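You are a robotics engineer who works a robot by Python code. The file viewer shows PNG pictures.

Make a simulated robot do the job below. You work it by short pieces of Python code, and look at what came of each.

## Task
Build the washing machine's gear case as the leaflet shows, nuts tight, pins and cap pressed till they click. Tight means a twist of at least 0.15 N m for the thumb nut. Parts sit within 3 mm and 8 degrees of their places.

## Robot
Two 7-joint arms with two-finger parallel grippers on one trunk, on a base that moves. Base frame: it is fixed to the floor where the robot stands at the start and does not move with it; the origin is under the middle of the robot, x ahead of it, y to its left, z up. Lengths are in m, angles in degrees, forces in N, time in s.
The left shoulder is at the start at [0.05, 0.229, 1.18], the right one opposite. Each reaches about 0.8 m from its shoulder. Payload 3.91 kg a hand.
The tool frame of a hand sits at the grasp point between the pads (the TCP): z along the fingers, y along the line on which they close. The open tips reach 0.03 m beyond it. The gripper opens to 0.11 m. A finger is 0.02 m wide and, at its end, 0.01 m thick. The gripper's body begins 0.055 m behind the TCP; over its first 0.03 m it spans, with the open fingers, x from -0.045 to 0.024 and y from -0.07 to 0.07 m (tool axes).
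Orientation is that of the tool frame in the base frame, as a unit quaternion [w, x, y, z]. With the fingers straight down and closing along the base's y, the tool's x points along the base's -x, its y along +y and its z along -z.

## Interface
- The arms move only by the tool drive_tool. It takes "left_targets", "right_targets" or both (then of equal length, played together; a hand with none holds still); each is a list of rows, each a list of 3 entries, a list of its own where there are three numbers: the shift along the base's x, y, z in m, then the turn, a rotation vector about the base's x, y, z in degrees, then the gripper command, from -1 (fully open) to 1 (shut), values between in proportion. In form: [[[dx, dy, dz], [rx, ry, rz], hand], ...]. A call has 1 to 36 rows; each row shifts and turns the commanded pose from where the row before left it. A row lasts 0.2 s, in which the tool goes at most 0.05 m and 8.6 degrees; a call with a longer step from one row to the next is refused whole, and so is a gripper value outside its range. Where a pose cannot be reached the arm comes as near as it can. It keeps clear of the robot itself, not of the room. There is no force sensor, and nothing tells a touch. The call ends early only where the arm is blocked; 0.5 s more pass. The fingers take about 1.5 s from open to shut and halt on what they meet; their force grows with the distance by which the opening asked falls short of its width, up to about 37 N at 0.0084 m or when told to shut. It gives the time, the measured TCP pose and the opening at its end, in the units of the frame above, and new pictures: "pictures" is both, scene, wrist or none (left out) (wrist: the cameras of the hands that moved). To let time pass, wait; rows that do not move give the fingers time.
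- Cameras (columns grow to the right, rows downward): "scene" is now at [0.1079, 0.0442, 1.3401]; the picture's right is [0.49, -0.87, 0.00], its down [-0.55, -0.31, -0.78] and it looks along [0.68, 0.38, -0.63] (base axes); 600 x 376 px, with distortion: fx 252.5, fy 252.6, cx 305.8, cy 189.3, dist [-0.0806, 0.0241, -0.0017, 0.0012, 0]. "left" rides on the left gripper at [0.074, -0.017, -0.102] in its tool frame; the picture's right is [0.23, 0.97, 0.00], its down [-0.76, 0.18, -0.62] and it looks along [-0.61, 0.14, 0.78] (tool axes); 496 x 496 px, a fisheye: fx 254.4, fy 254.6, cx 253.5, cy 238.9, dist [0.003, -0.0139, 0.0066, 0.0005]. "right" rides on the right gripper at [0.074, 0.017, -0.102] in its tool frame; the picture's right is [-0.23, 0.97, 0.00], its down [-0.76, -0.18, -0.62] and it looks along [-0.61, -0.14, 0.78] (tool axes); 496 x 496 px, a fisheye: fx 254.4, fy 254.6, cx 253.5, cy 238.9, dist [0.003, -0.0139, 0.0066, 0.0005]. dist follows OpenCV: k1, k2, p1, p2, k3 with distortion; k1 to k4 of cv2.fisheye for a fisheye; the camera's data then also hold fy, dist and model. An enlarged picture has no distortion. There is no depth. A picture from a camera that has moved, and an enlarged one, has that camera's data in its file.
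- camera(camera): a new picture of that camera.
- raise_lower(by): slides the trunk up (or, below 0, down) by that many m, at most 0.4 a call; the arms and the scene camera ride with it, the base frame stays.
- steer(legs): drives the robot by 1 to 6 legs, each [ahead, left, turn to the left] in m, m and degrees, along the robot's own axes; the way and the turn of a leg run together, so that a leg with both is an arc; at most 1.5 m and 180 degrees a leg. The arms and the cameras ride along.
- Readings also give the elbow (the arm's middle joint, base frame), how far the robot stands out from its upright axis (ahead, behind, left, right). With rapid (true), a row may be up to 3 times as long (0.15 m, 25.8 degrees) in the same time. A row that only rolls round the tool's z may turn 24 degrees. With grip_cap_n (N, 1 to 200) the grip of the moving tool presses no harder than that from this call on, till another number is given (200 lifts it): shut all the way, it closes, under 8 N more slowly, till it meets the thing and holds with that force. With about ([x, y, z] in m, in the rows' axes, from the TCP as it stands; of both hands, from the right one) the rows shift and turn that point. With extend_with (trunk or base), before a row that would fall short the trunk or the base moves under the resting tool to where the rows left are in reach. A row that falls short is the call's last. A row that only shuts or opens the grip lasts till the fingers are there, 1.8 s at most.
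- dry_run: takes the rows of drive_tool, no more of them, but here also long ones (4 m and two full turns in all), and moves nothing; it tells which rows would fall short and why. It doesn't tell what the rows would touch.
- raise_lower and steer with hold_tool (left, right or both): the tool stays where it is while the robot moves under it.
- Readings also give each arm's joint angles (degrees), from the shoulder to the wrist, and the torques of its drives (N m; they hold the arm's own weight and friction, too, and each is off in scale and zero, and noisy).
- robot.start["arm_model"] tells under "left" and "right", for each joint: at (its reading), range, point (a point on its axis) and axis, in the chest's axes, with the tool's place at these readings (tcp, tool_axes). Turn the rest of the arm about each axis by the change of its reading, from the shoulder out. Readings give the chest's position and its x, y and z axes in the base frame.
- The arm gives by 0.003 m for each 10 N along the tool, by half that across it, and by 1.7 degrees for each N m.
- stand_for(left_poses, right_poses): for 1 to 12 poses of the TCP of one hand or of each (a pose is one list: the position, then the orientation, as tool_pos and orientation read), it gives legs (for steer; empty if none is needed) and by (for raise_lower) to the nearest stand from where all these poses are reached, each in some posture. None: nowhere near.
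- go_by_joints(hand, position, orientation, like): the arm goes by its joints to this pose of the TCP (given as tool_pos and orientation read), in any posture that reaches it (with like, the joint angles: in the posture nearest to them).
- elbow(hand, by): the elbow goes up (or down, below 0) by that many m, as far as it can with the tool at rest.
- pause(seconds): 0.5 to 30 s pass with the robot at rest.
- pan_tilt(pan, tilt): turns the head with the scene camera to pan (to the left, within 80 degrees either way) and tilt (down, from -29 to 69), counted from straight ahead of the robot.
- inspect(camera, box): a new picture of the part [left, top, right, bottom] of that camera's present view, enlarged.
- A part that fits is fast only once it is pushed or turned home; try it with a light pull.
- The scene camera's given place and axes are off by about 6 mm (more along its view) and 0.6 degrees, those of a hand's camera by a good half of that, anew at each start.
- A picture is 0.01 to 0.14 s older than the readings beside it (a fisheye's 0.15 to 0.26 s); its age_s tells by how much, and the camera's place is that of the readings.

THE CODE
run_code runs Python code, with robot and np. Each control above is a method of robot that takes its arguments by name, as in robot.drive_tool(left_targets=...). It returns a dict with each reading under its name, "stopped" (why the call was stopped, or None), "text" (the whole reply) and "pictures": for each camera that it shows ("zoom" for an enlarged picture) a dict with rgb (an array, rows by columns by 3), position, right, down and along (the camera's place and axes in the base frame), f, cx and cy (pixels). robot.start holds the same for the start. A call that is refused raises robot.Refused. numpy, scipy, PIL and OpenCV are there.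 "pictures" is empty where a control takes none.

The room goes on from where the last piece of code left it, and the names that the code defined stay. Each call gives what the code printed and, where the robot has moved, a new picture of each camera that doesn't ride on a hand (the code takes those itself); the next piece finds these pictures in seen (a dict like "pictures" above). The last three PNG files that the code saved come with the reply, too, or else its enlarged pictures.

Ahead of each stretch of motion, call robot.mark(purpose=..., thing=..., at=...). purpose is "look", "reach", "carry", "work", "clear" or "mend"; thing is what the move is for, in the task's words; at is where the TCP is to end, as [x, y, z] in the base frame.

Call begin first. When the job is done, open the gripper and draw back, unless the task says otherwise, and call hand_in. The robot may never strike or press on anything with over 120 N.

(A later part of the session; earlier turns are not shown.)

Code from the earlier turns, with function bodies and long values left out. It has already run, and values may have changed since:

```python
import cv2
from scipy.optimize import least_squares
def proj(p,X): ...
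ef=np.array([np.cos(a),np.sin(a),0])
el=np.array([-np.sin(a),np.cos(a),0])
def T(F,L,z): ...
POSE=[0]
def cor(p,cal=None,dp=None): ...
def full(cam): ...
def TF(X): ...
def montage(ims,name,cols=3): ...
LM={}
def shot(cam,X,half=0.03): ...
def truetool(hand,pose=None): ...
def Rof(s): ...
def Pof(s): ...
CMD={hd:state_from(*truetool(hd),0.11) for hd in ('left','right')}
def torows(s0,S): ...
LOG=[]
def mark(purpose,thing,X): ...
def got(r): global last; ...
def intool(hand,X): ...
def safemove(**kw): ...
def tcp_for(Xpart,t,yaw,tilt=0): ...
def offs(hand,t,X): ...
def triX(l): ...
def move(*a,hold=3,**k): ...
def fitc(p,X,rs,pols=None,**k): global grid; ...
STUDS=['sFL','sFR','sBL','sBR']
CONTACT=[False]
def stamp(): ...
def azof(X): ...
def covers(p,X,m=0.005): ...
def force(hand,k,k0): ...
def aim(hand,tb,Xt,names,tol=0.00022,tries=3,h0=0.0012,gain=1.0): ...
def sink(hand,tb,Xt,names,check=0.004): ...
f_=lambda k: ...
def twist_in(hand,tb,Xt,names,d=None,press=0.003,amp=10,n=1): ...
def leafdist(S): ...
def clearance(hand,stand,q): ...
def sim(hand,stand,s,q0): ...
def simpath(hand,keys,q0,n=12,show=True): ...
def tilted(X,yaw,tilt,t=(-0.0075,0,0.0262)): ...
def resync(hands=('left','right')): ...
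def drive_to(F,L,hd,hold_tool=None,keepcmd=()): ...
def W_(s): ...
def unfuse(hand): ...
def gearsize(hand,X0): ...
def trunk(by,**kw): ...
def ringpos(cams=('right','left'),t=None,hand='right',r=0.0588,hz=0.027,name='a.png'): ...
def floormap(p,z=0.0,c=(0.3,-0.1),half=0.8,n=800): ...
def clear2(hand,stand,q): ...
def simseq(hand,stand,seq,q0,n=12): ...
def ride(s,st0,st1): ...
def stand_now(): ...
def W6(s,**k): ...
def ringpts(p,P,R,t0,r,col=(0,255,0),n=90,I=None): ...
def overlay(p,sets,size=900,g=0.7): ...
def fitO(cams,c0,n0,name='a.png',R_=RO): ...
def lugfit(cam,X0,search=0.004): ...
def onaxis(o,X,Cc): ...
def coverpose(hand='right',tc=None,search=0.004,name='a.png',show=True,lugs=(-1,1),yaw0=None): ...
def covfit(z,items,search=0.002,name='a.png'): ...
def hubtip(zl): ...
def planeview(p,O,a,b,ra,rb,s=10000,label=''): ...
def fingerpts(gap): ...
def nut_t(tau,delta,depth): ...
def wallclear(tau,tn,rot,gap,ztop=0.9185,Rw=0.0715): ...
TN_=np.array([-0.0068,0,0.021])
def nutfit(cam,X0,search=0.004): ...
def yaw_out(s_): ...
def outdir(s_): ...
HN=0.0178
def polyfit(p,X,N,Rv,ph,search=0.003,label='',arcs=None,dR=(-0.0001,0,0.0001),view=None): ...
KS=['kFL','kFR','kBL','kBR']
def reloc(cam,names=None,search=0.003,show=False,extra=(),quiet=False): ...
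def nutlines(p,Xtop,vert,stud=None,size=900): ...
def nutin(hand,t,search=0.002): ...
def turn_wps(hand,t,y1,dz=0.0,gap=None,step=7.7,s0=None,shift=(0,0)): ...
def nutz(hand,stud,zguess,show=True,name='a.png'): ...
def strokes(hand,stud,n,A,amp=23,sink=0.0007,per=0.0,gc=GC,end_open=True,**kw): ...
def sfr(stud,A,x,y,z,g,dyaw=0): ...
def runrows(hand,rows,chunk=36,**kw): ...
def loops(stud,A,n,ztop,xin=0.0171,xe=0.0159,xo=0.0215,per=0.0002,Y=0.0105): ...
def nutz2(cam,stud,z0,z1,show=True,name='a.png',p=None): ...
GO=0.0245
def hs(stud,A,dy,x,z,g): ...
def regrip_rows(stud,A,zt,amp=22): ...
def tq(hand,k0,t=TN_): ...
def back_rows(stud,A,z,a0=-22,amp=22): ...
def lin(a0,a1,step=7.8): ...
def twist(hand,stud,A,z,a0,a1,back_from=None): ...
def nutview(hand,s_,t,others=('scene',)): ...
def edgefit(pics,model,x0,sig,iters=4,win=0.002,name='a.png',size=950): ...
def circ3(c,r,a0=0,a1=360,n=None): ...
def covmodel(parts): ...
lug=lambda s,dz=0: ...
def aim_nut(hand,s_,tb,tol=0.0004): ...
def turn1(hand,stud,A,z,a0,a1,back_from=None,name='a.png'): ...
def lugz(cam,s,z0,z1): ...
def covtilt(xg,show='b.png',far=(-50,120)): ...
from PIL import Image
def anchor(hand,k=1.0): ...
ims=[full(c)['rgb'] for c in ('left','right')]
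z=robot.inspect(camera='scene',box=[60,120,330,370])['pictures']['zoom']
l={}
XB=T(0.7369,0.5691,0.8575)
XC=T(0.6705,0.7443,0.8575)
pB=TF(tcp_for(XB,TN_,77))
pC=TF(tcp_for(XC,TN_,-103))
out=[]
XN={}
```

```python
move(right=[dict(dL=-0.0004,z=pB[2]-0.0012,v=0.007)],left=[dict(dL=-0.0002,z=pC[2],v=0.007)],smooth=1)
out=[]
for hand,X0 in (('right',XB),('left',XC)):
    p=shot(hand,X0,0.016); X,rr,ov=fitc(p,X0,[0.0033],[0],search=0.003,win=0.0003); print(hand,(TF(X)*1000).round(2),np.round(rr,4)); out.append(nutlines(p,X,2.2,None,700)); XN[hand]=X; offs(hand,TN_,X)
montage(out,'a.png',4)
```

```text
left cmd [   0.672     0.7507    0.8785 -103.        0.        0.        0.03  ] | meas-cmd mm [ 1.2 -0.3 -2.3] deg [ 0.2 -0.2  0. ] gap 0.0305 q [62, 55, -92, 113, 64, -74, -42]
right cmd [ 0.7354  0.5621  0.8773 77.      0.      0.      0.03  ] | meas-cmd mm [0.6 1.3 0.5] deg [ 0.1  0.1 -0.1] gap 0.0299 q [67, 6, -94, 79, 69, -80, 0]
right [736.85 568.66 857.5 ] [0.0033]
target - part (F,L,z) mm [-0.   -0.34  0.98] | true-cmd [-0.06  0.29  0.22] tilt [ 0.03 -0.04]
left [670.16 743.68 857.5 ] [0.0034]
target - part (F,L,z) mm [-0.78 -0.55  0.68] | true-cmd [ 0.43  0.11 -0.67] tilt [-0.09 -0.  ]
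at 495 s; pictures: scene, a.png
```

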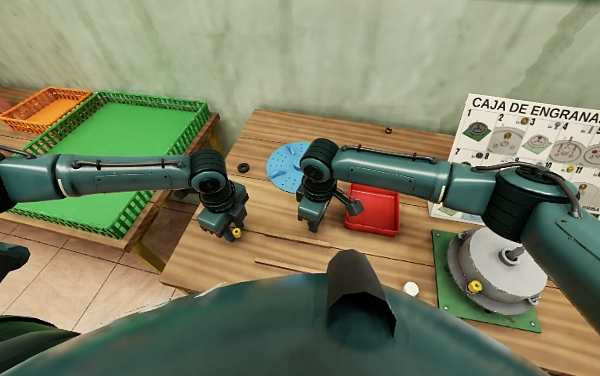

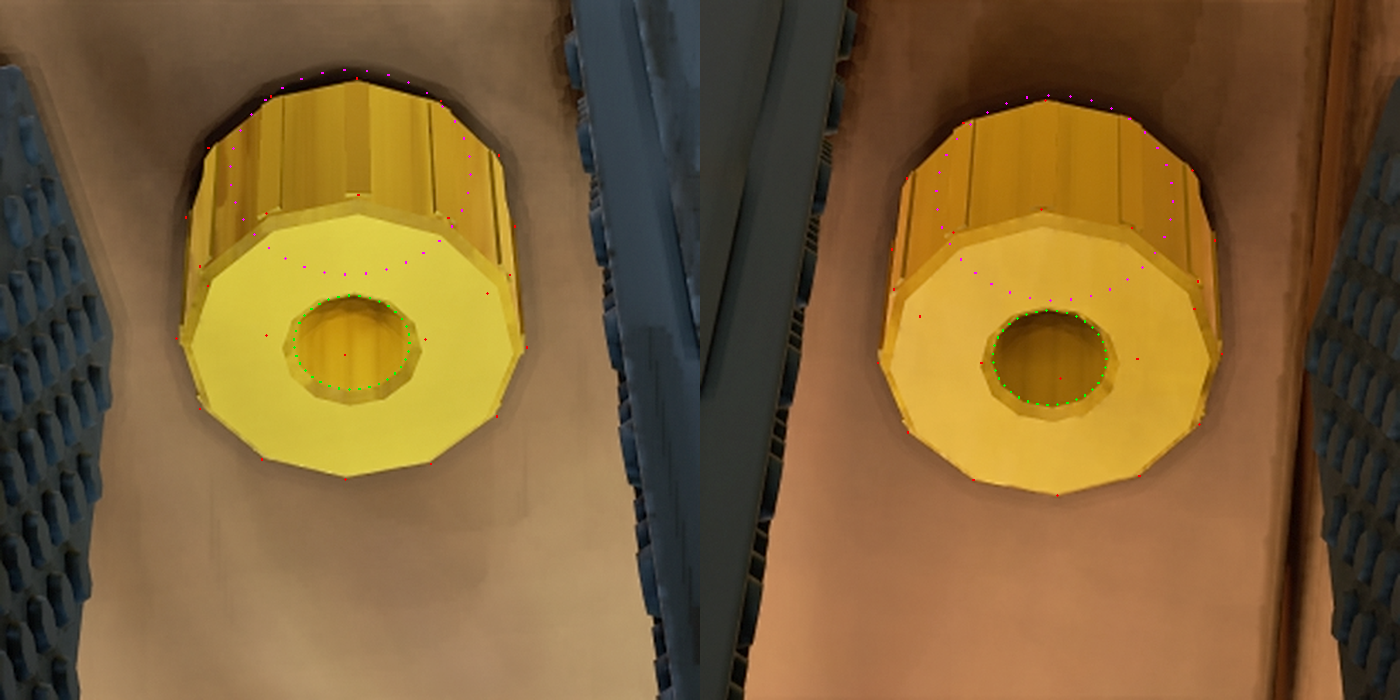

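```python
def grip2(gap,cap=None,hold=0):
    kw={} if cap is None else {'grip_cap_n':cap}; g=float(np.clip(1-2*gap/0.11,-1,1))
    for h_ in CMD: CMD[h_][6]=gap
    rows=[[[0,0,0],[0,0,0],g]]*(1+hold); r=robot.drive_tool(left_targets=rows,right_targets=rows,**kw); got(r); stamp(); LOG.append(r['text']); print('gaps',r['left_finger_gap'],r['right_finger_gap'],r['stopped'] or ''); return r
grip2(0,20)
st1=stand_now(); st2=(0.315,0.20,0,st1[3])
# where the hands should stand now so that the drive leaves them outside their studs
def outside(stud,x,z): return hs(stud,LM[stud],0,x,z,0)
gR=ride(outside('sFR',0.03,1.03)[:6],st2,st1); gL=ride(outside('sBL',0.02,1.03)[:6],st2,st1); print(np.round(gR,3),np.round(gL,3))
mark('carry','thumb nut',Pof(outside('sFR',0.007,0.945)))
safemove(right=[dict(dz=0.02,v=0.015),dict(F=gR[0],L=gR[1],z=1.035,yaw=gR[3])],left=[dict(dz=0.02,v=0.015),dict(z=0.95,dL=-0.01),dict(F=gL[0],L=gL[1],z=1.035,yaw=gL[3])],smooth=2)
TNS={};out=[]
for hand in ('right','left'):
    TNS[hand],ov=nutin(hand,np.array([-0.007,0,0.020])); out.append(ov)
montage(out,'a.png',2)
```

```text
gaps 0.0181 0.0179 
[ 0.583  0.427  1.03  45.119  0.     0.   ] [   0.734    0.578    1.03  -134.869    0.       0.   ]
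13 rows: every row is in reach
left cmd [   0.734     0.5784    1.035  -134.8687    0.        0.        0.    ] | meas-cmd mm [ 0.2  2.3 -2. ] deg [ 0.2  0.  -0.2] gap 0.0181 q [81, 25, -84, 102, 82, -94, -60]
right cmd [ 0.583   0.4267  1.035  45.1187  0.      0.      0.    ] | meas-cmd mm [-0.5  0.   1.9] deg [ 0.  -0.1 -0.3] gap 0.0179 q [75, 35, -82, 137, 81, -98, 57]
nut in tool [-6.35  0.02 20.  ] [0.0033]
nut in tool [-7.34  0.15 20.  ] [0.0033]
at 499 s; pictures: scene, a.png
```

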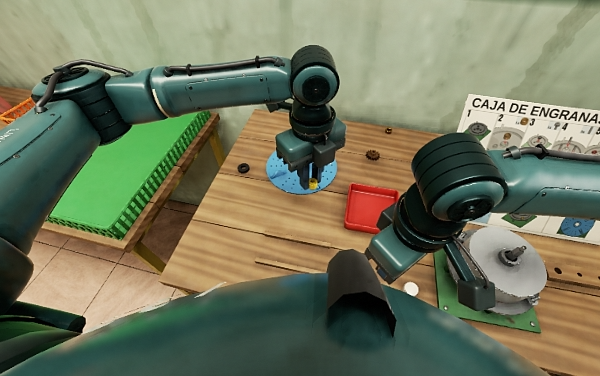

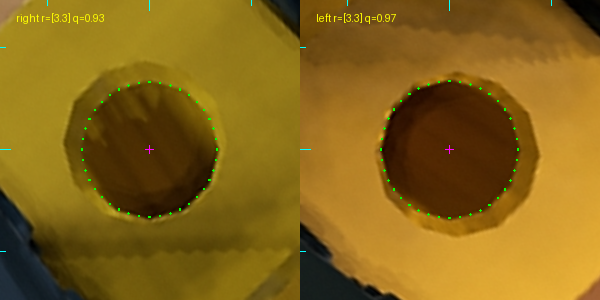

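```python
r=drive_to(0.31,0.20,0)
r=robot.pan_tilt(pan=-3,tilt=52); got(r); stamp()
reloc('scene'); reloc('left'); reloc('right')
ims=[full(c)['rgb'] for c in ('left','right')]
Image.fromarray(np.hstack([cv2.resize(i,None,fx=1.6,fy=1.6,interpolation=cv2.INTER_CUBIC) for i in ims])).save('b.png')
```

```text
leg [ 0.002 -0.318 -1.2  ]
[] None stand [0.3119 0.1971 0.    ] -0.09999999999999787 t 502.5
left cmd [   0.7404    0.2521    1.0337 -135.8782    0.        0.        0.    ] | meas-cmd mm [0. 0. 0.] deg [ 0.  -0.1 -0.1] gap 0.0181 q [81, 25, -84, 102, 82, -94, -60]
right cmd [ 0.5856  0.1018  1.0374 43.8046  0.      0.      0.    ] | meas-cmd mm [0. 0. 0.] deg [ 0.  -0.1 -0.4] gap 0.0179 q [76, 35, -82, 137, 81, -98, 57]
elbows [0.6517 0.5379 1.2048] [ 0.622  -0.1954  1.1849]
scene [('kBL', 0.0), ('sFR', 0.0)] dp [-0.1 -0.1  0.1] [ 0. -0.  0.]
left [('kFL', 0.02), ('kBL', 0.03), ('kBR', 0.03), ('sBL', 0.02)] dp [-0.2 -0.7 -0.8] [ 0.04  0.01 -0.01]
right [('kFL', 0.02), ('kFR', 0.02), ('kBR', 0.01), ('sFR', 0.03)] dp [-0.2  0.  -1.4] [-0.08 -0.05  0.02]
at 504 s; pictures: scene, b.png
```

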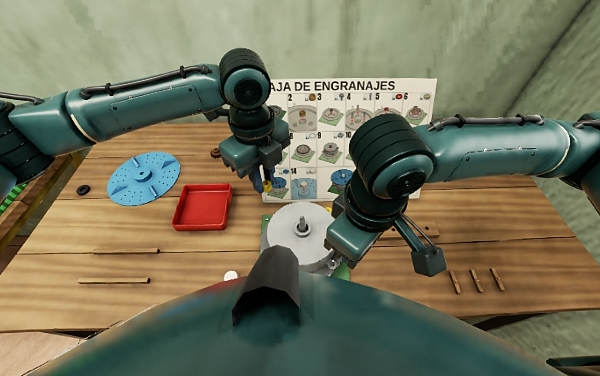

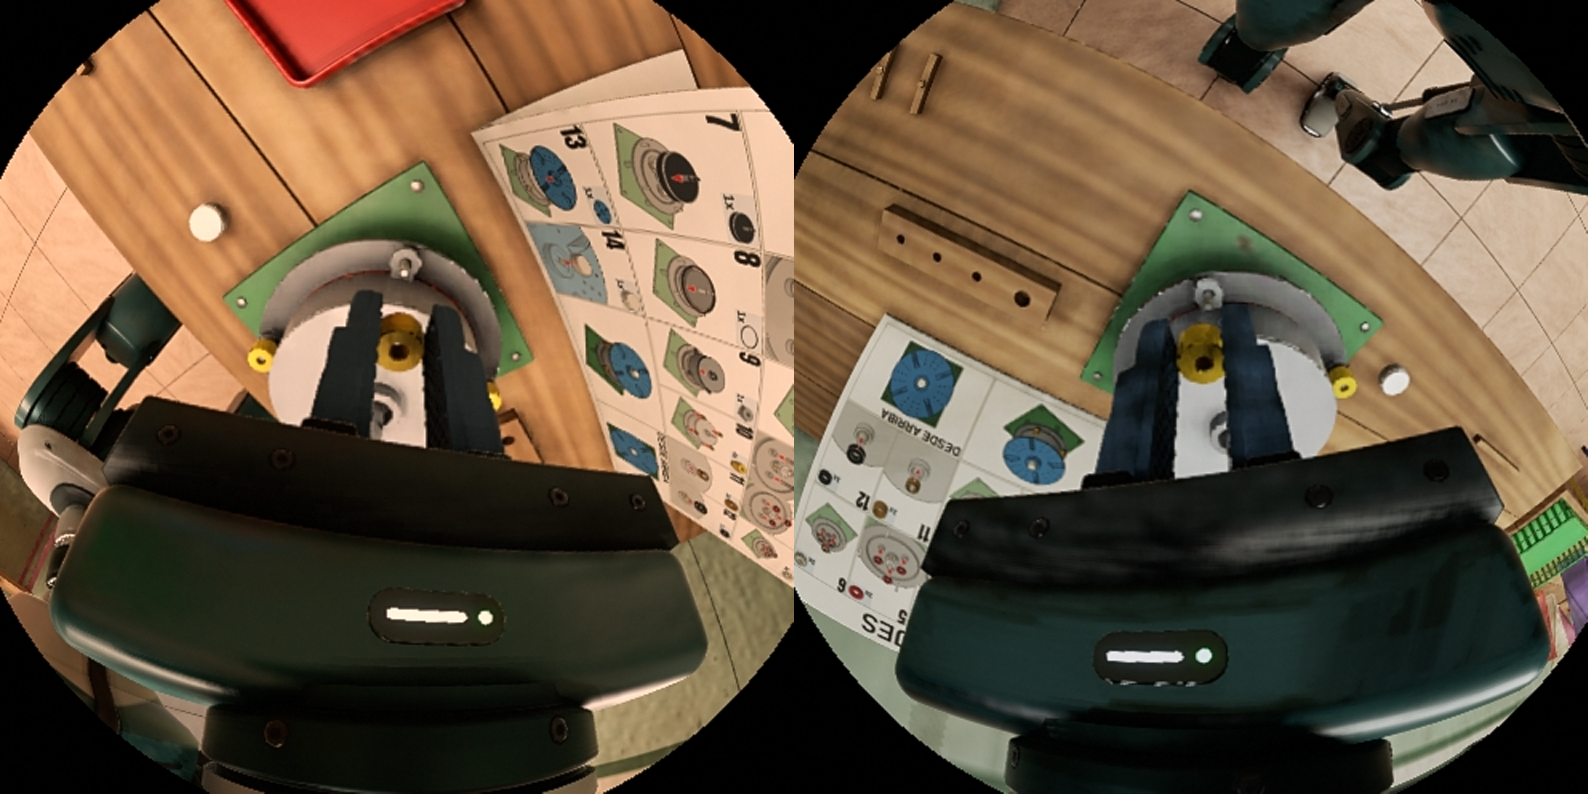

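```python
out=[]
for cam,s_ in (('left','sBL'),('right','sFR')):
    X0=np.r_[LM[s_][:2],0.9014]; p,X,rr,ov=lugfit(cam,X0,0.002); u=outdir(s_); w=np.cross(u,[0,0,1]); print(cam,s_,'lug-stud radial %.2f tang %.2f'%((X-X0)@u*1000,(X-X0)@w*1000),(TF(X-X0)*1000).round(2),rr)
    SC=np.mean([LM[k] for k in STUDS],axis=0); az=azof(LM[s_]); q=cor(p); p2=shot(cam,np.r_[LM[s_][:2],0.912],0.03); q=cor(p2)
    sets=[(proj(q,circ3(np.r_[SC[:2],z],0.0715,az-20,az+20,40)[0]),(255,0,0)) for z in (0.8965,0.937)]+[(proj(q,circ3(X0,r_,0,360,40)[0]),(0,255,0)) for r_ in (0.0038,0.009)]+[(proj(q,circ3(np.r_[LM[s_][:2],z],0.003,0,360,30)[0]),(0,255,255)) for z in (0.9014,0.916)]
    out.append(overlay(p2,sets,800,0.8))
montage(out,'a.png',2)
P,R=truetool('left'); Xn=P+R@TNS['left']; ps=shot('scene',Xn-[0,0,0.008],0.03); montage([nutlines(ps,Xn,(CMD['left'][3]+15)%30,None,800)],'b.png',1)
X,rr,ov=fitc(ps,Xn,[0.0033],[0],search=0.003,win=0.0004); pl=shot('left',Xn,0.016); Xt=triX([(ps,X),(pl,Xn)]); print((intool('left',Xt)*1000).round(2))
```

```text
left sBL lug-stud radial -0.21 tang 0.74 [ 0.36 -0.68  0.  ] [0.0043 0.0088]
right sFR lug-stud radial 0.94 tang 0.39 [-0.95 -0.37  0.  ] [0.0039 0.0094]
tri [0.7354 0.2468 1.0135] resid mm [0.01 0.01]
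[-6.86  0.04 19.28]
at 504 s; pictures: a.png, b.png
```

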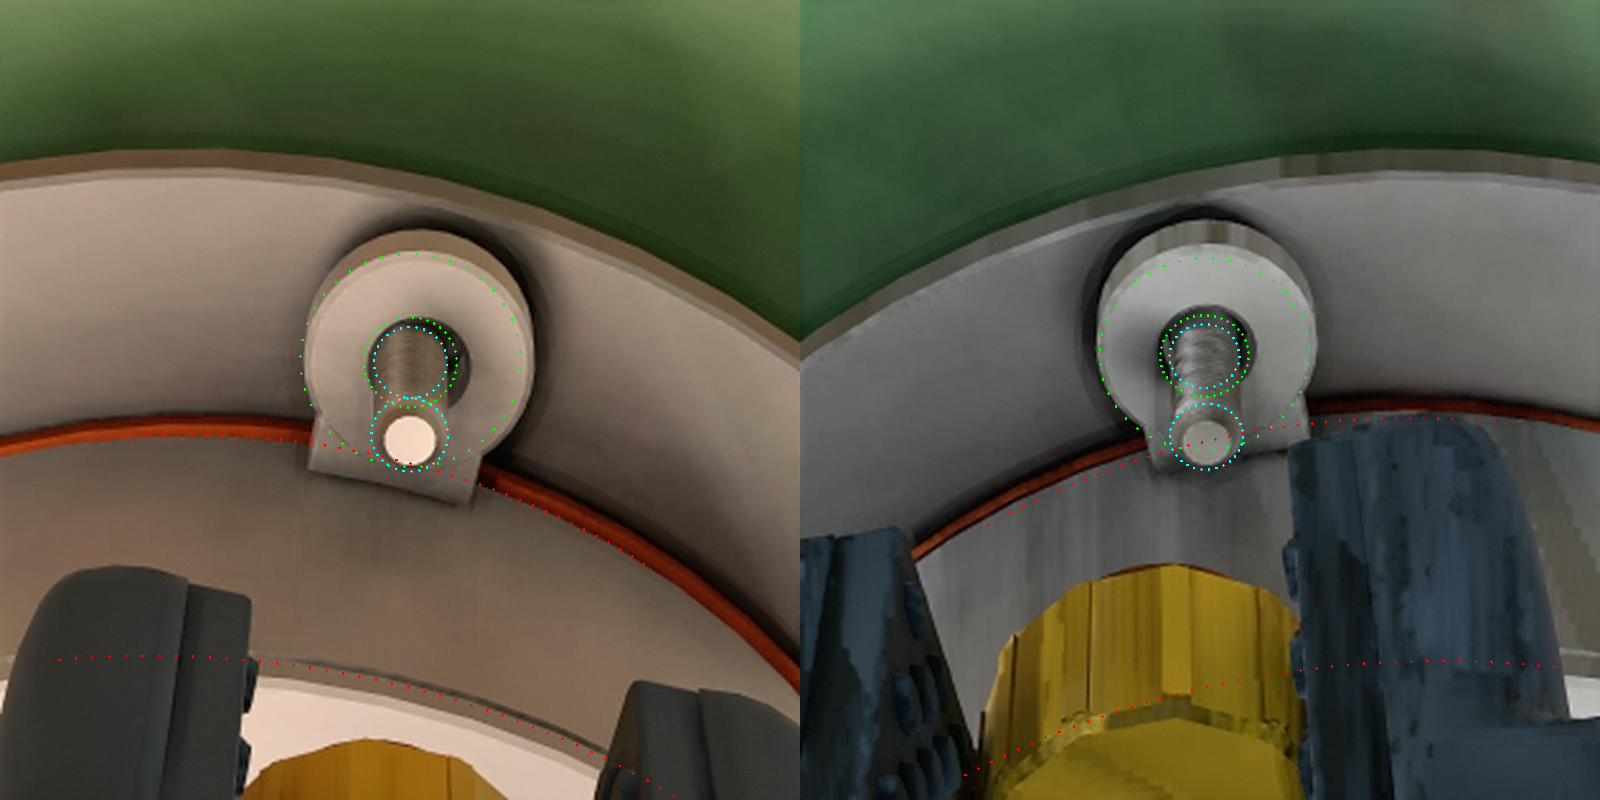

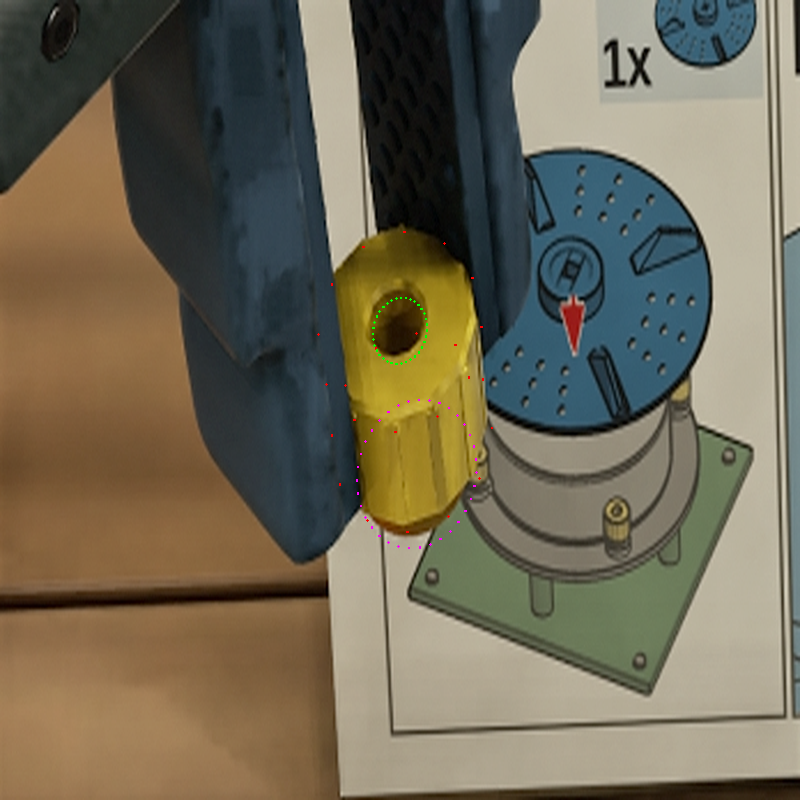

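```python
TNS['left']=np.array([-0.00686,0.00004,0.01928]); TNS['right']=np.array([-0.0063,0.0,0.0199]); ST={'left':'sBL','right':'sFR'}
TBS={h_:TNS[h_]+[0,0,HN] for h_ in TNS}
for h_ in ST: anchor(h_)
W={}
for h_,s_ in ST.items():
    u=outdir(s_); p1=TF(tcp_for(LM[s_]+0.006*u+[0,0,0.025],TBS[h_],yaw_out(s_))); p2=TF(tcp_for(LM[s_]+0.002*u+[0,0,0.002],TBS[h_],yaw_out(s_)))
    W[h_]=[dict(F=p1[0],L=p1[1],z=p1[2],yaw=yaw_out(s_),tilt=0,roll=0,v=0.025),dict(F=p2[0],L=p2[1],z=p2[2],v=0.008)]
mark('carry','thumb nut',tcp_for(LM['sFR'],TBS['right'],yaw_out('sFR')))
safemove(**W)
out=[]
for h_,s_ in ST.items():
    reloc(h_); offs(h_,TBS[h_],LM[s_]); P,R=truetool(h_); Xn=P+R@TNS[h_]; out.append(nutlines(shot(h_,Xn-[0,0,0.012],0.03),Xn,(CMD[h_][3]+15)%30,s_,800))
montage(out,'a.png',2)
```

```text
left anchored by [-0.07 -0.6  -0.9 ]
right anchored by [-0.11 -0.19 -1.4 ]
11 rows: every row is in reach
left cmd [   0.7377    0.2437    0.9561 -136.0687    0.        0.        0.    ] | meas-cmd mm [-1.2 -0.8 -0.1] deg [ 0.2 -0.1 -0.1] gap 0.0181 q [73, 23, -89, 98, 74, -87, -60]
right cmd [ 0.6073  0.118   0.9567 43.9187  0.      0.      0.    ] | meas-cmd mm [-0.1  0.5  1. ] deg [-0.  -0.1 -0.4] gap 0.0179 q [68, 32, -91, 128, 67, -92, 51]
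left [('kFL', 0.01), ('kBL', 0.03), ('kBR', 0.03)] dp [-0.2 -0.7 -0.5] [0.02 0.03 0.09]
target - part (F,L,z) mm [-0.95 -0.44 -1.56] | true-cmd [-0.48 -0.99 -0.43] tilt [-0.03 -0.09]
right [('kFL', 0.03), ('kFR', 0.04), ('kBR', 0.03)] dp [-0.5 -0.  -0.3] [-0.06 -0.06 -0.02]
target - part (F,L,z) mm [ 1.87  1.58 -1.87] | true-cmd [-0.51 -0.03 -0.12] tilt [-0.08 -0.26]
at 506 s; pictures: scene, a.png
```

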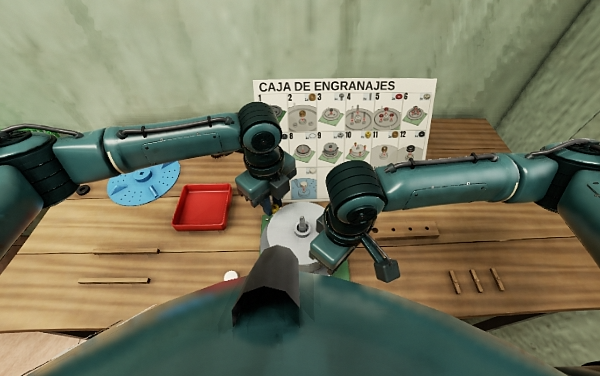

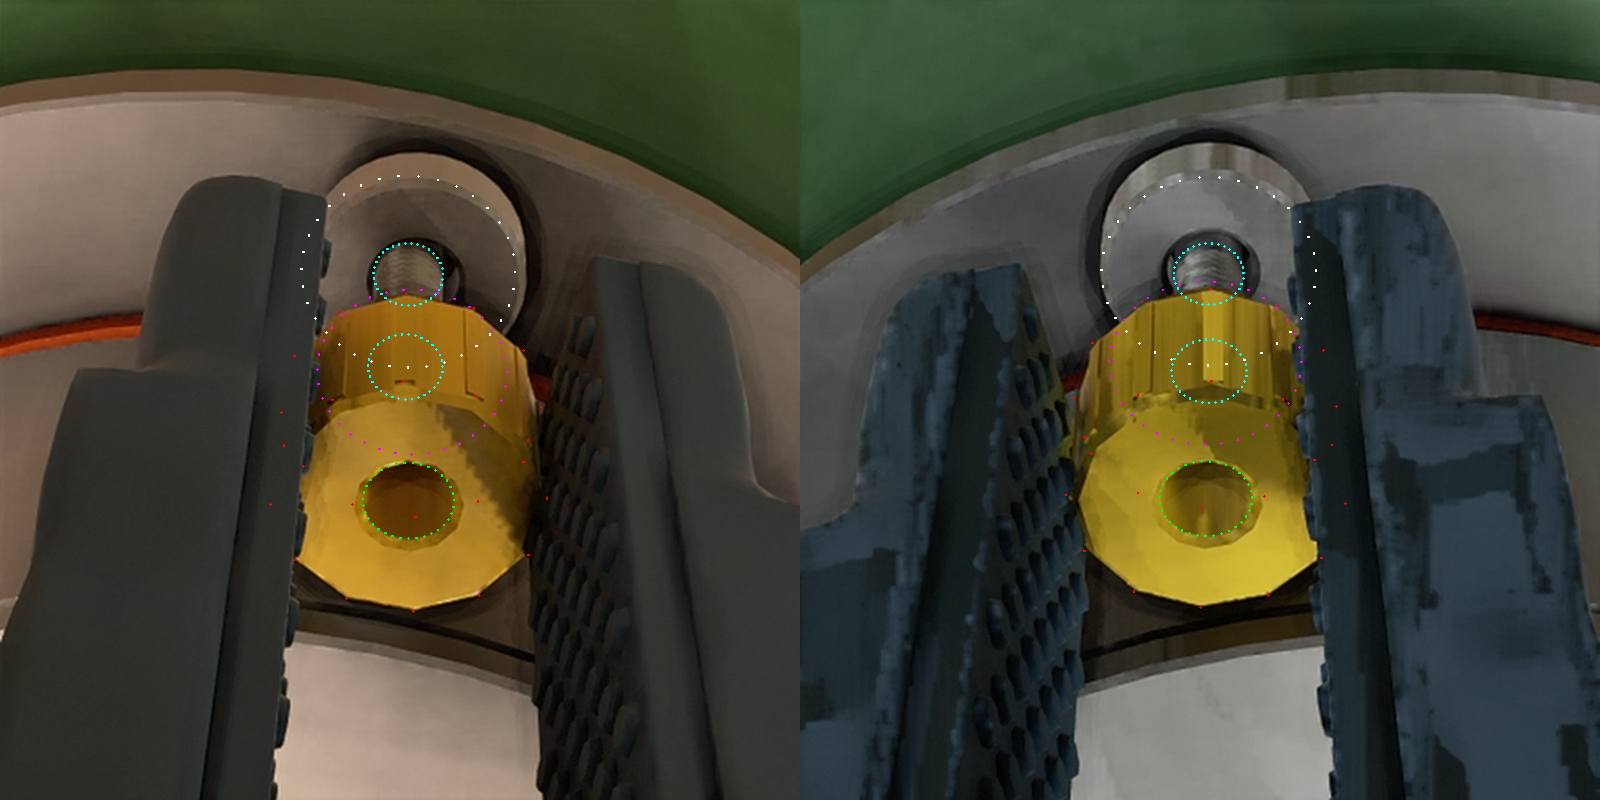

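```python
def lugedge(cam,s_,z=0.9012):
    X0=np.r_[LM[s_][:2],z]; p=shot(cam,X0,0.016); q=cor(p); az=azof(LM[s_]); g=cv2.GaussianBlur(p['rgb'].astype(np.float32).mean(2),(0,0),1.5); res=[]
    th=np.arange(az-45,az+46,3.); U=np.outer(np.cos(np.radians(th)),ef)+np.outer(np.sin(np.radians(th)),el); rs=np.linspace(0.007,0.0125,111)
    # lower outline of the lug against its shadow
    Pp=X0-[0,0,0.0048]+rs[:,None,None]*U[None]; uv=proj(q,Pp.reshape(-1,3)).astype(np.float32).reshape(len(rs),-1,2); v=cv2.remap(g,uv[...,0],uv[...,1],1); re=rs[np.gradient(v,axis=0).argmin(0)]
    u=outdir(s_); w=np.cross(u,[0,0,1]); A_=np.c_[U@u,U@w]; sol=least_squares(lambda x:A_@x+0.0092-re,[0,0],loss='cauchy',f_scale=0.0001).x
    print(cam,s_,'lug radial %.2f tang %.2f rms %.2f'%(sol[0]*1e3,sol[1]*1e3,np.median(np.abs(A_@sol+0.0092-re))*1e3)); return sol
l0={h_:lugedge(h_,s_) for h_,s_ in ST.items()}
uF=TF(outdir('sFR'))
CONTACT[0]=True
move(right=[dict(dF=0.00187-0.0014*uF[0],dL=0.00158-0.0014*uF[1],v=0.0015)],smooth=0.5,quiet=True)
for h_,s_ in ST.items(): reloc(h_,quiet=True); offs(h_,TBS[h_],LM[s_]); lugedge(h_,s_)
print(force('right',POSE[0],POSE[0]-1)[0]); CONTACT[0]=False
```

```text
left sBL lug radial 0.36 tang 0.69 rms 0.02
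right sFR lug radial 1.11 tang 0.33 rms 0.02
target - part (F,L,z) mm [-0.82 -0.25 -1.96] | true-cmd [-0.63 -1.2  -0.03] tilt [-0.08 -0.09]
left sBL lug radial 0.50 tang 0.51 rms 0.02
target - part (F,L,z) mm [-1.01 -0.06 -1.24] | true-cmd [-0.49 -0.9  -0.74] tilt [-0.14 -0.28]
right sFR lug radial 0.91 tang 0.18 rms 0.02
[1.5462 0.6719 0.2999]
at 507 s; pictures: scene, 2677_zoom.png, 2678_zoom.png, 2679_zoom.png
```

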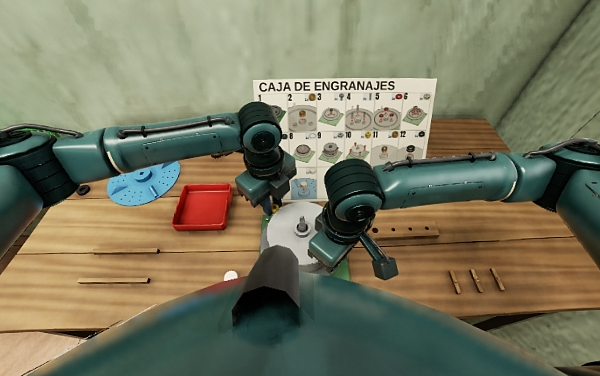

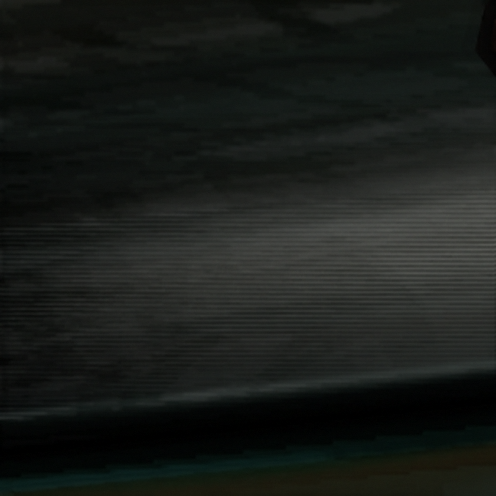

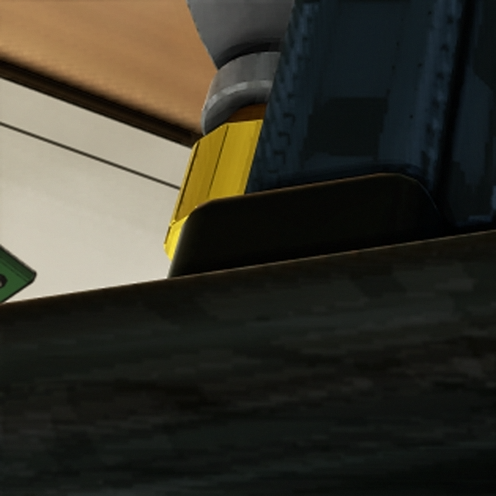

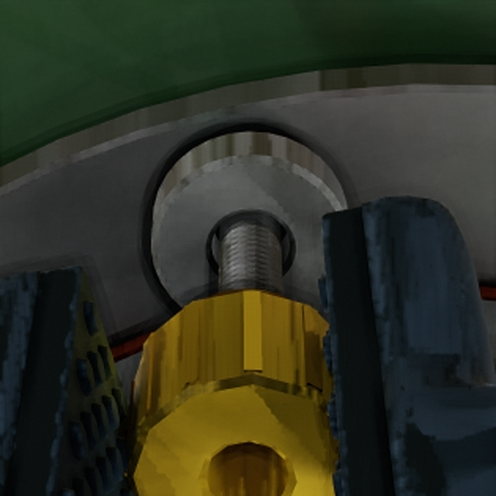

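```python
def aim2(hands,tol=0.0004,n=3,gain=1.0):
    D={}
    for i in range(n+1):
        W={}
        for h_ in hands:
            d=offs(h_,TBS[h_],LM[ST[h_]]); D[h_]=d
            if np.hypot(d[0],d[1])>tol: W[h_]=[dict(dF=gain*d[0],dL=gain*d[1],dz=min(0,d[2]+0.0012),rows=1)]
        if not W or i==n: return D
        move(**W,smooth=0,quiet=True)
        for h_ in hands: reloc(h_,names=KS,quiet=True)
D=aim2(['left','right'],tol=0.00045,n=2)
out=[]
for h_,s_ in ST.items():
    P,R=truetool(h_); Xn=P+R@TNS[h_]; out.append(nutlines(shot(h_,Xn-[0,0,0.012],0.03),Xn,(CMD[h_][3]+15)%30,s_,800)); nutin(h_,TNS[h_])
montage(out,'a.png',2)
```

```text
target - part (F,L,z) mm [-0.82 -0.25 -1.96] | true-cmd [-0.63 -1.2  -0.03] tilt [-0.08 -0.09]
target - part (F,L,z) mm [-1.01 -0.06 -1.24] | true-cmd [-0.49 -0.9  -0.74] tilt [-0.14 -0.28]
target - part (F,L,z) mm [ 0.16 -1.44 -0.83] | true-cmd [-0.77  0.25 -0.4 ] tilt [-0.04 -0.1 ]
target - part (F,L,z) mm [-0.71 -0.08 -1.46] | true-cmd [ 0.2  -0.84 -0.48] tilt [-0.1  -0.28]
target - part (F,L,z) mm [-0.87  0.29 -0.68] | true-cmd [ 0.11 -0.04 -0.56] tilt [-0.03 -0.12]
target - part (F,L,z) mm [ 0.22  0.81 -1.47] | true-cmd [-0.03 -1.66 -0.22] tilt [-0.09 -0.28]
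nut in tool [-6.88  0.05 19.28] [0.0033]
nut in tool [-6.27  0.06 19.9 ] [0.0033]
at 509 s; pictures: scene, a.png
```

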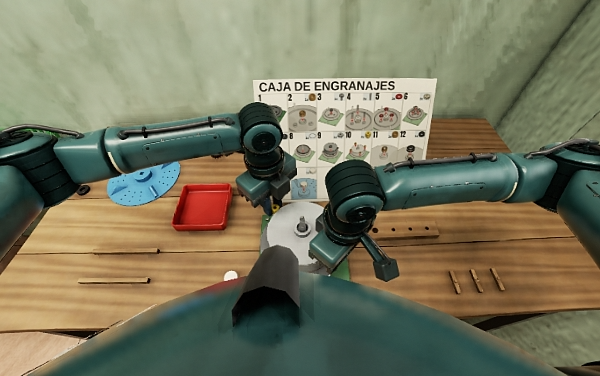

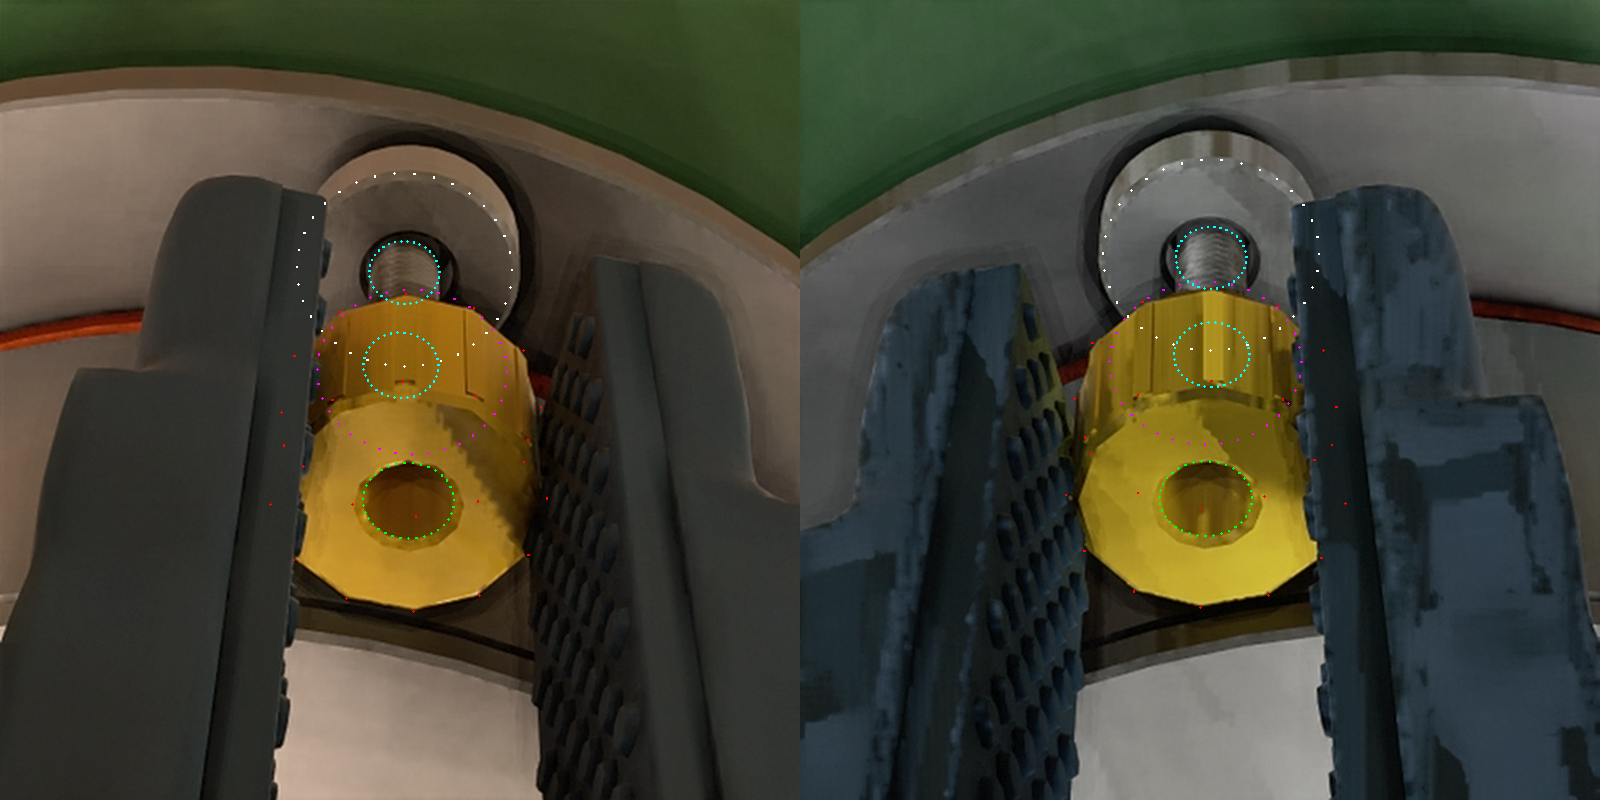

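```python
k0=POSE[0]; CONTACT[0]=True
move(left=[dict(dF=-0.00055,dL=0.0005,rows=1),dict(dz=-0.0007-0.004,v=0.002)],right=[dict(dF=0.0003,dL=0.0004,rows=1),dict(dz=-0.0015-0.004,v=0.002)],smooth=0.5,quiet=True)
for h_,s_ in ST.items(): reloc(h_,names=KS,quiet=True); offs(h_,TBS[h_],LM[s_]); nutin(h_,TNS[h_]); print(force(h_,POSE[0],k0)[0].round(1))
CONTACT[0]=False
```

```text
target - part (F,L,z) mm [0.46 0.34 3.52] | true-cmd [-0.69 -0.6  -0.05] tilt [-0.06 -0.1 ]
nut in tool [-6.88  0.07 19.28] [0.0033]
[-0.2 -0.5 -0.6]
target - part (F,L,z) mm [-0.85 -0.69  4.  ] | true-cmd [ 0.82 -0.45 -0.17] tilt [-0.27 -0.32]
nut in tool [-6.63 -0.06 19.9 ] [0.0037]
[0.6 0.3 0. ]
at 511 s; pictures: scene, 2718_zoom.png, 2719_zoom.png, 2720_zoom.png
```

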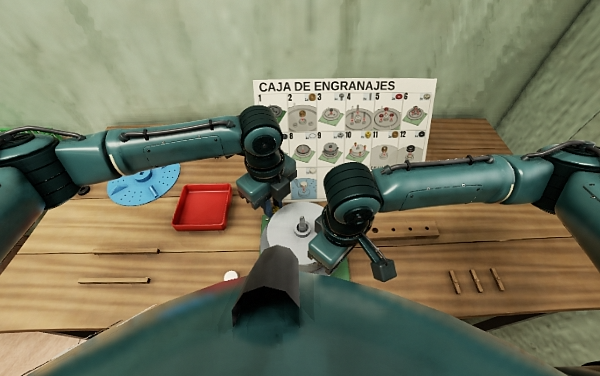

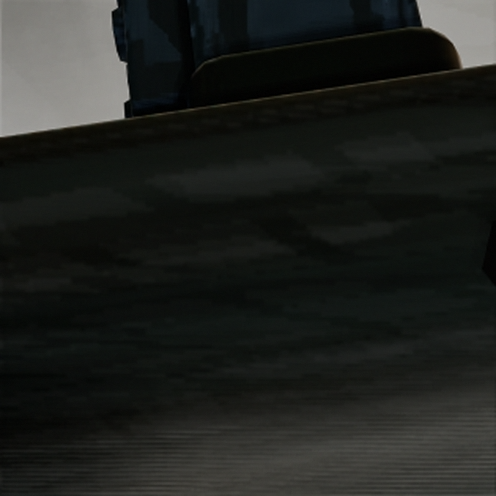

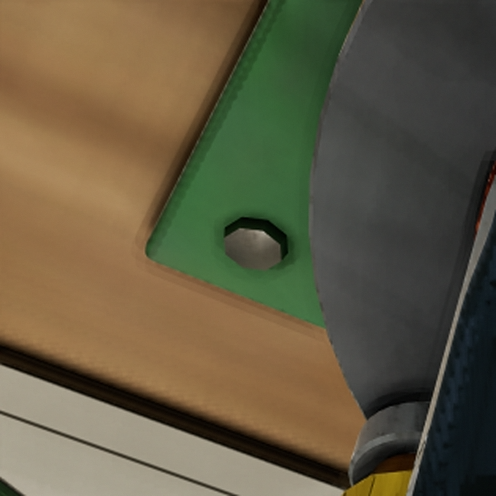

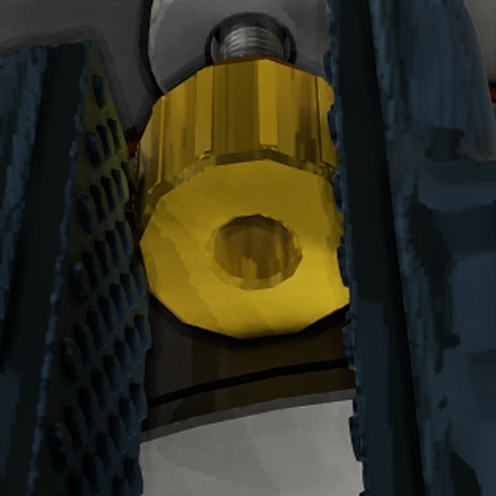

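```python
def run2(R_,**kw):
    N=max(len(v) for v in R_.values()); assert N<=36,N; T_={}
    for h_,rows in R_.items():
        rows=np.array(list(rows)+[rows[-1]]*(N-len(rows))); rows[:,3]+=360*np.round((CMD[h_][3]-rows[0,3])/360); R_[h_]=rows; T_[h_+'_targets']=torows(CMD[h_],rows)
    CONTACT[0]=True; r=robot.drive_tool(**T_,**kw); got(r); LOG.append(r['text']); CONTACT[0]=False
    for h_ in R_: CMD[h_]=R_[h_][-1].copy()
    if r['stopped']: print('STOPPED',r['stopped'])
    print('t',r['time_s'],'gaps',r['left_finger_gap'],r['right_finger_gap']); return r
def check2(z0,z1,hands=('left','right'),cams=None):
    out=[]; Ys={}
    for h_ in hands:
        s_=ST[h_]; reloc(h_,names=KS,quiet=True); X0=np.r_[LM[s_][:2],(z0+z1)/2]; p=shot(h_,X0-[0,0,0.005],0.022); Y=nutz2(h_,s_,z0,z1,name='tmp.png',p=p); out.append(np.array(Image.open('tmp.png'))); Ys[h_]=Y
        print('   nut in tool',(intool(h_,Y)*1000).round(2),'true-cmd',((TF(truetool(h_)[0])-CMD[h_][:3])*1000).round(2))
    montage(out,'a.png',2); return Ys
AX={}; R_={}; XO={'left':0.0069,'right':0.0064}
for h_,s_,dd,dep in (('left','sBL',(0.0002,0.0002),0.00352),('right','sFR',(-0.0005,-0.0004),0.0040)):
    AX[h_]=Pof(CMD[h_])+Rof(CMD[h_])@np.array([-XO[h_],0,0])+T(dd[0],dd[1],0); z0=CMD[h_][2]; z1=z0-(0.0118-dep)
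    R_[h_]=[hs(s_,AX[h_],14*k/4,XO[h_],z0+(z1-0.0003-z0)*k/4,0) for k in range(1,5)]+[hs(s_,AX[h_],a,XO[h_],z1-0.001,0) for a in (14,7,0,-7,-14,-14,-14)]
mark('work','thumb nut',Pof(R_['right'][-1])); k0=POSE[0]
run2(R_); Ys=check2(0.921,0.927)
for h_ in ST: print(force(h_,POSE[0],k0)[0].round(1))
```

```text
t 513.2 gaps 0.0175 0.0174
left sBL nut z 0.92315 vertex 16.5 q 4.14/1.49
   nut in tool [-7.17  0.03 19.44] true-cmd [-0.16 -0.3   1.27]
right sFR nut z 0.92325 vertex 10.5 q 3.48/1.58
   nut in tool [-6.45 -0.2  20.7 ] true-cmd [ 0.21 -0.8   1.86]
[-0.8 -1.1 -2.7]
[ 0.5  1.7 -5.6]
at 513 s; pictures: scene, tmp.png, a.png
```

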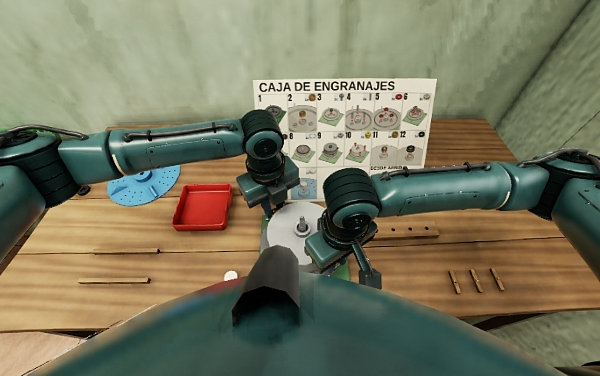

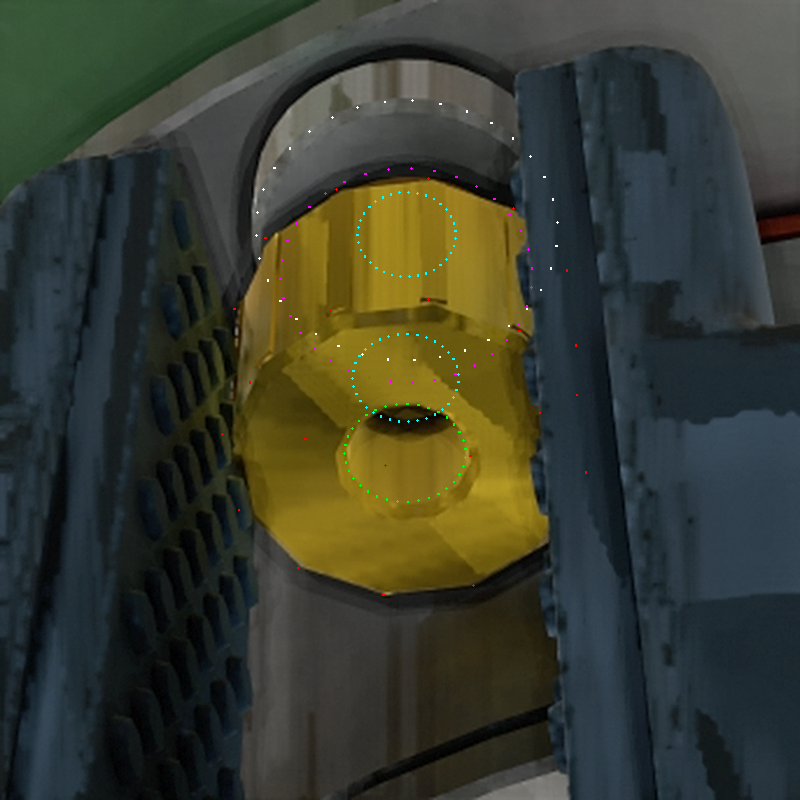

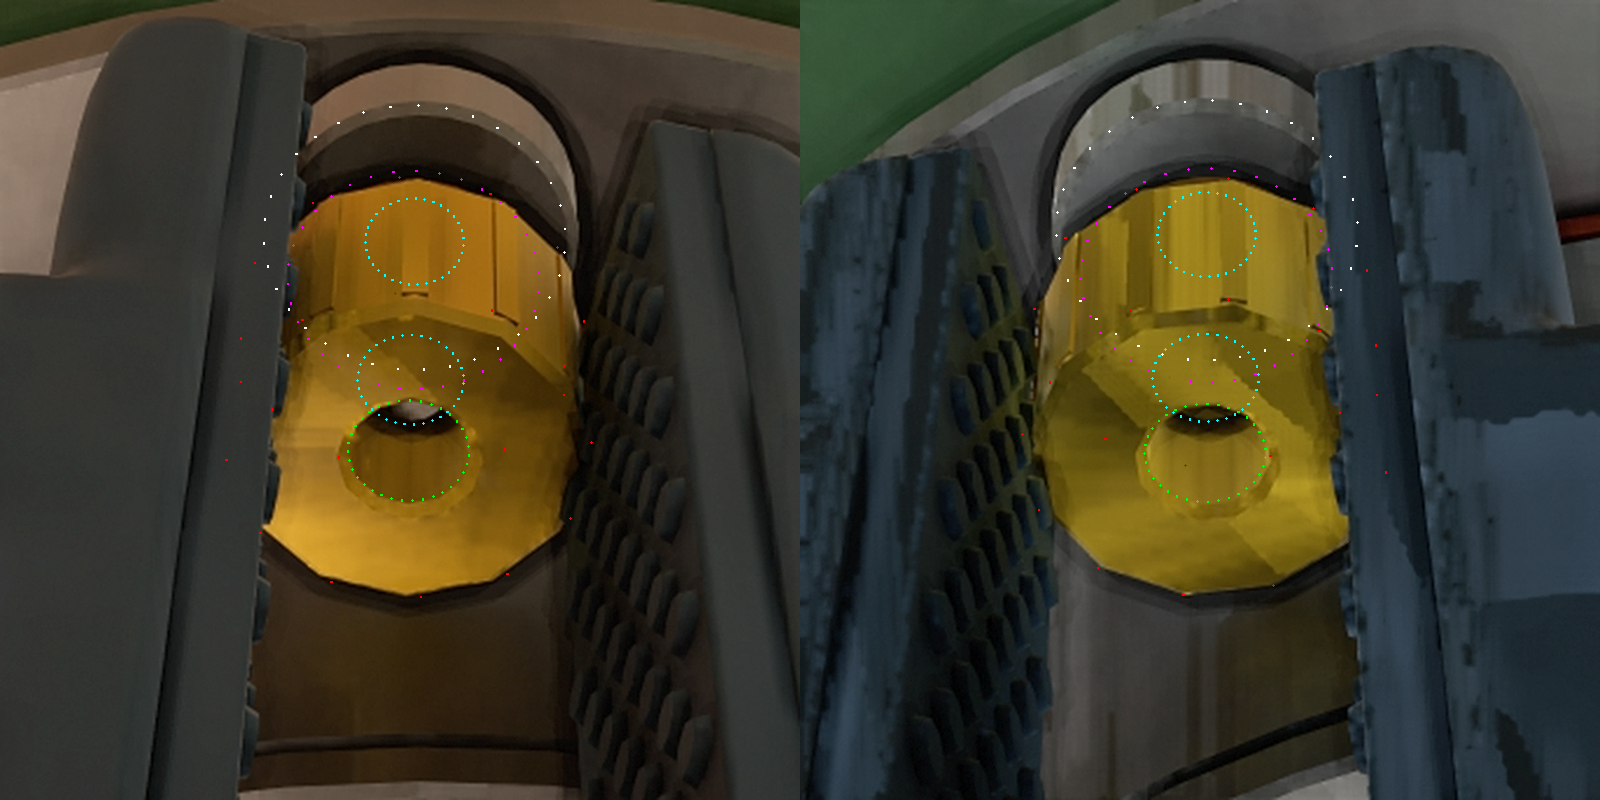

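```python
AX={'left':LM['sBL']+T(0.0004,0.0005,0),'right':LM['sFR']+T(0,0.0007,0)}
def roll_rows(h_,n,zt,enter=None,xin=0.0165,xe=0.015,per=0.00026):
    s_=ST[h_]; A=AX[h_]; rows=[]
    if enter is not None:
        z=zt+0.0205; c=CMD[h_].copy(); c[6]=GO
        rows=[c,hs(s_,A,enter*0.7,0.013,z,GO),hs(s_,A,enter*0.35,0.019,z,GO),sfr(s_,A,0.0235,0,z-0.001,GO),sfr(s_,A,0.0235,0,z-0.001,0),sfr(s_,A,0.0225,-0.0095,z-0.002,0)]
    elif h_=='left': rows=[sfr(s_,A,0.0225,0,zt+0.0185,0),sfr(s_,A,0.0205,-0.011,zt+0.0185,0)]
    L_=loops(s_,A,n,zt,xin=xin,xe=xe,per=per)
    if h_=='left': L_=L_[:-2]+[sfr(s_,A,0.022,0.012,L_[-1][2],0)]
    else: L_[-1]=sfr(s_,A,0.0215,-0.012,L_[-1][2],0)
    return rows+L_
R_={h_:roll_rows(h_,4,0.9235,enter=-14) for h_ in ST}
R_['right']+=[R_['right'][-1]]*2
mark('work','thumb nut',Pof(R_['right'][-1]))
run2(R_,grip_cap_n=200); Ys=check2(0.9205,0.9245)
```

```text
t 521.6 gaps 0.0 0.0
left sBL nut z 0.92195 vertex 0.0 q 3.24/1.38
   nut in tool [-22.78 -12.9   18.23] true-cmd [ 0.81 -0.6  -1.08]
right sFR nut z 0.92210 vertex 28.5 q 3.28/1.55
   nut in tool [-20.95  12.86  18.3 ] true-cmd [ 0.98 -0.88 -0.75]
at 522 s; pictures: scene, tmp.png, a.png
```

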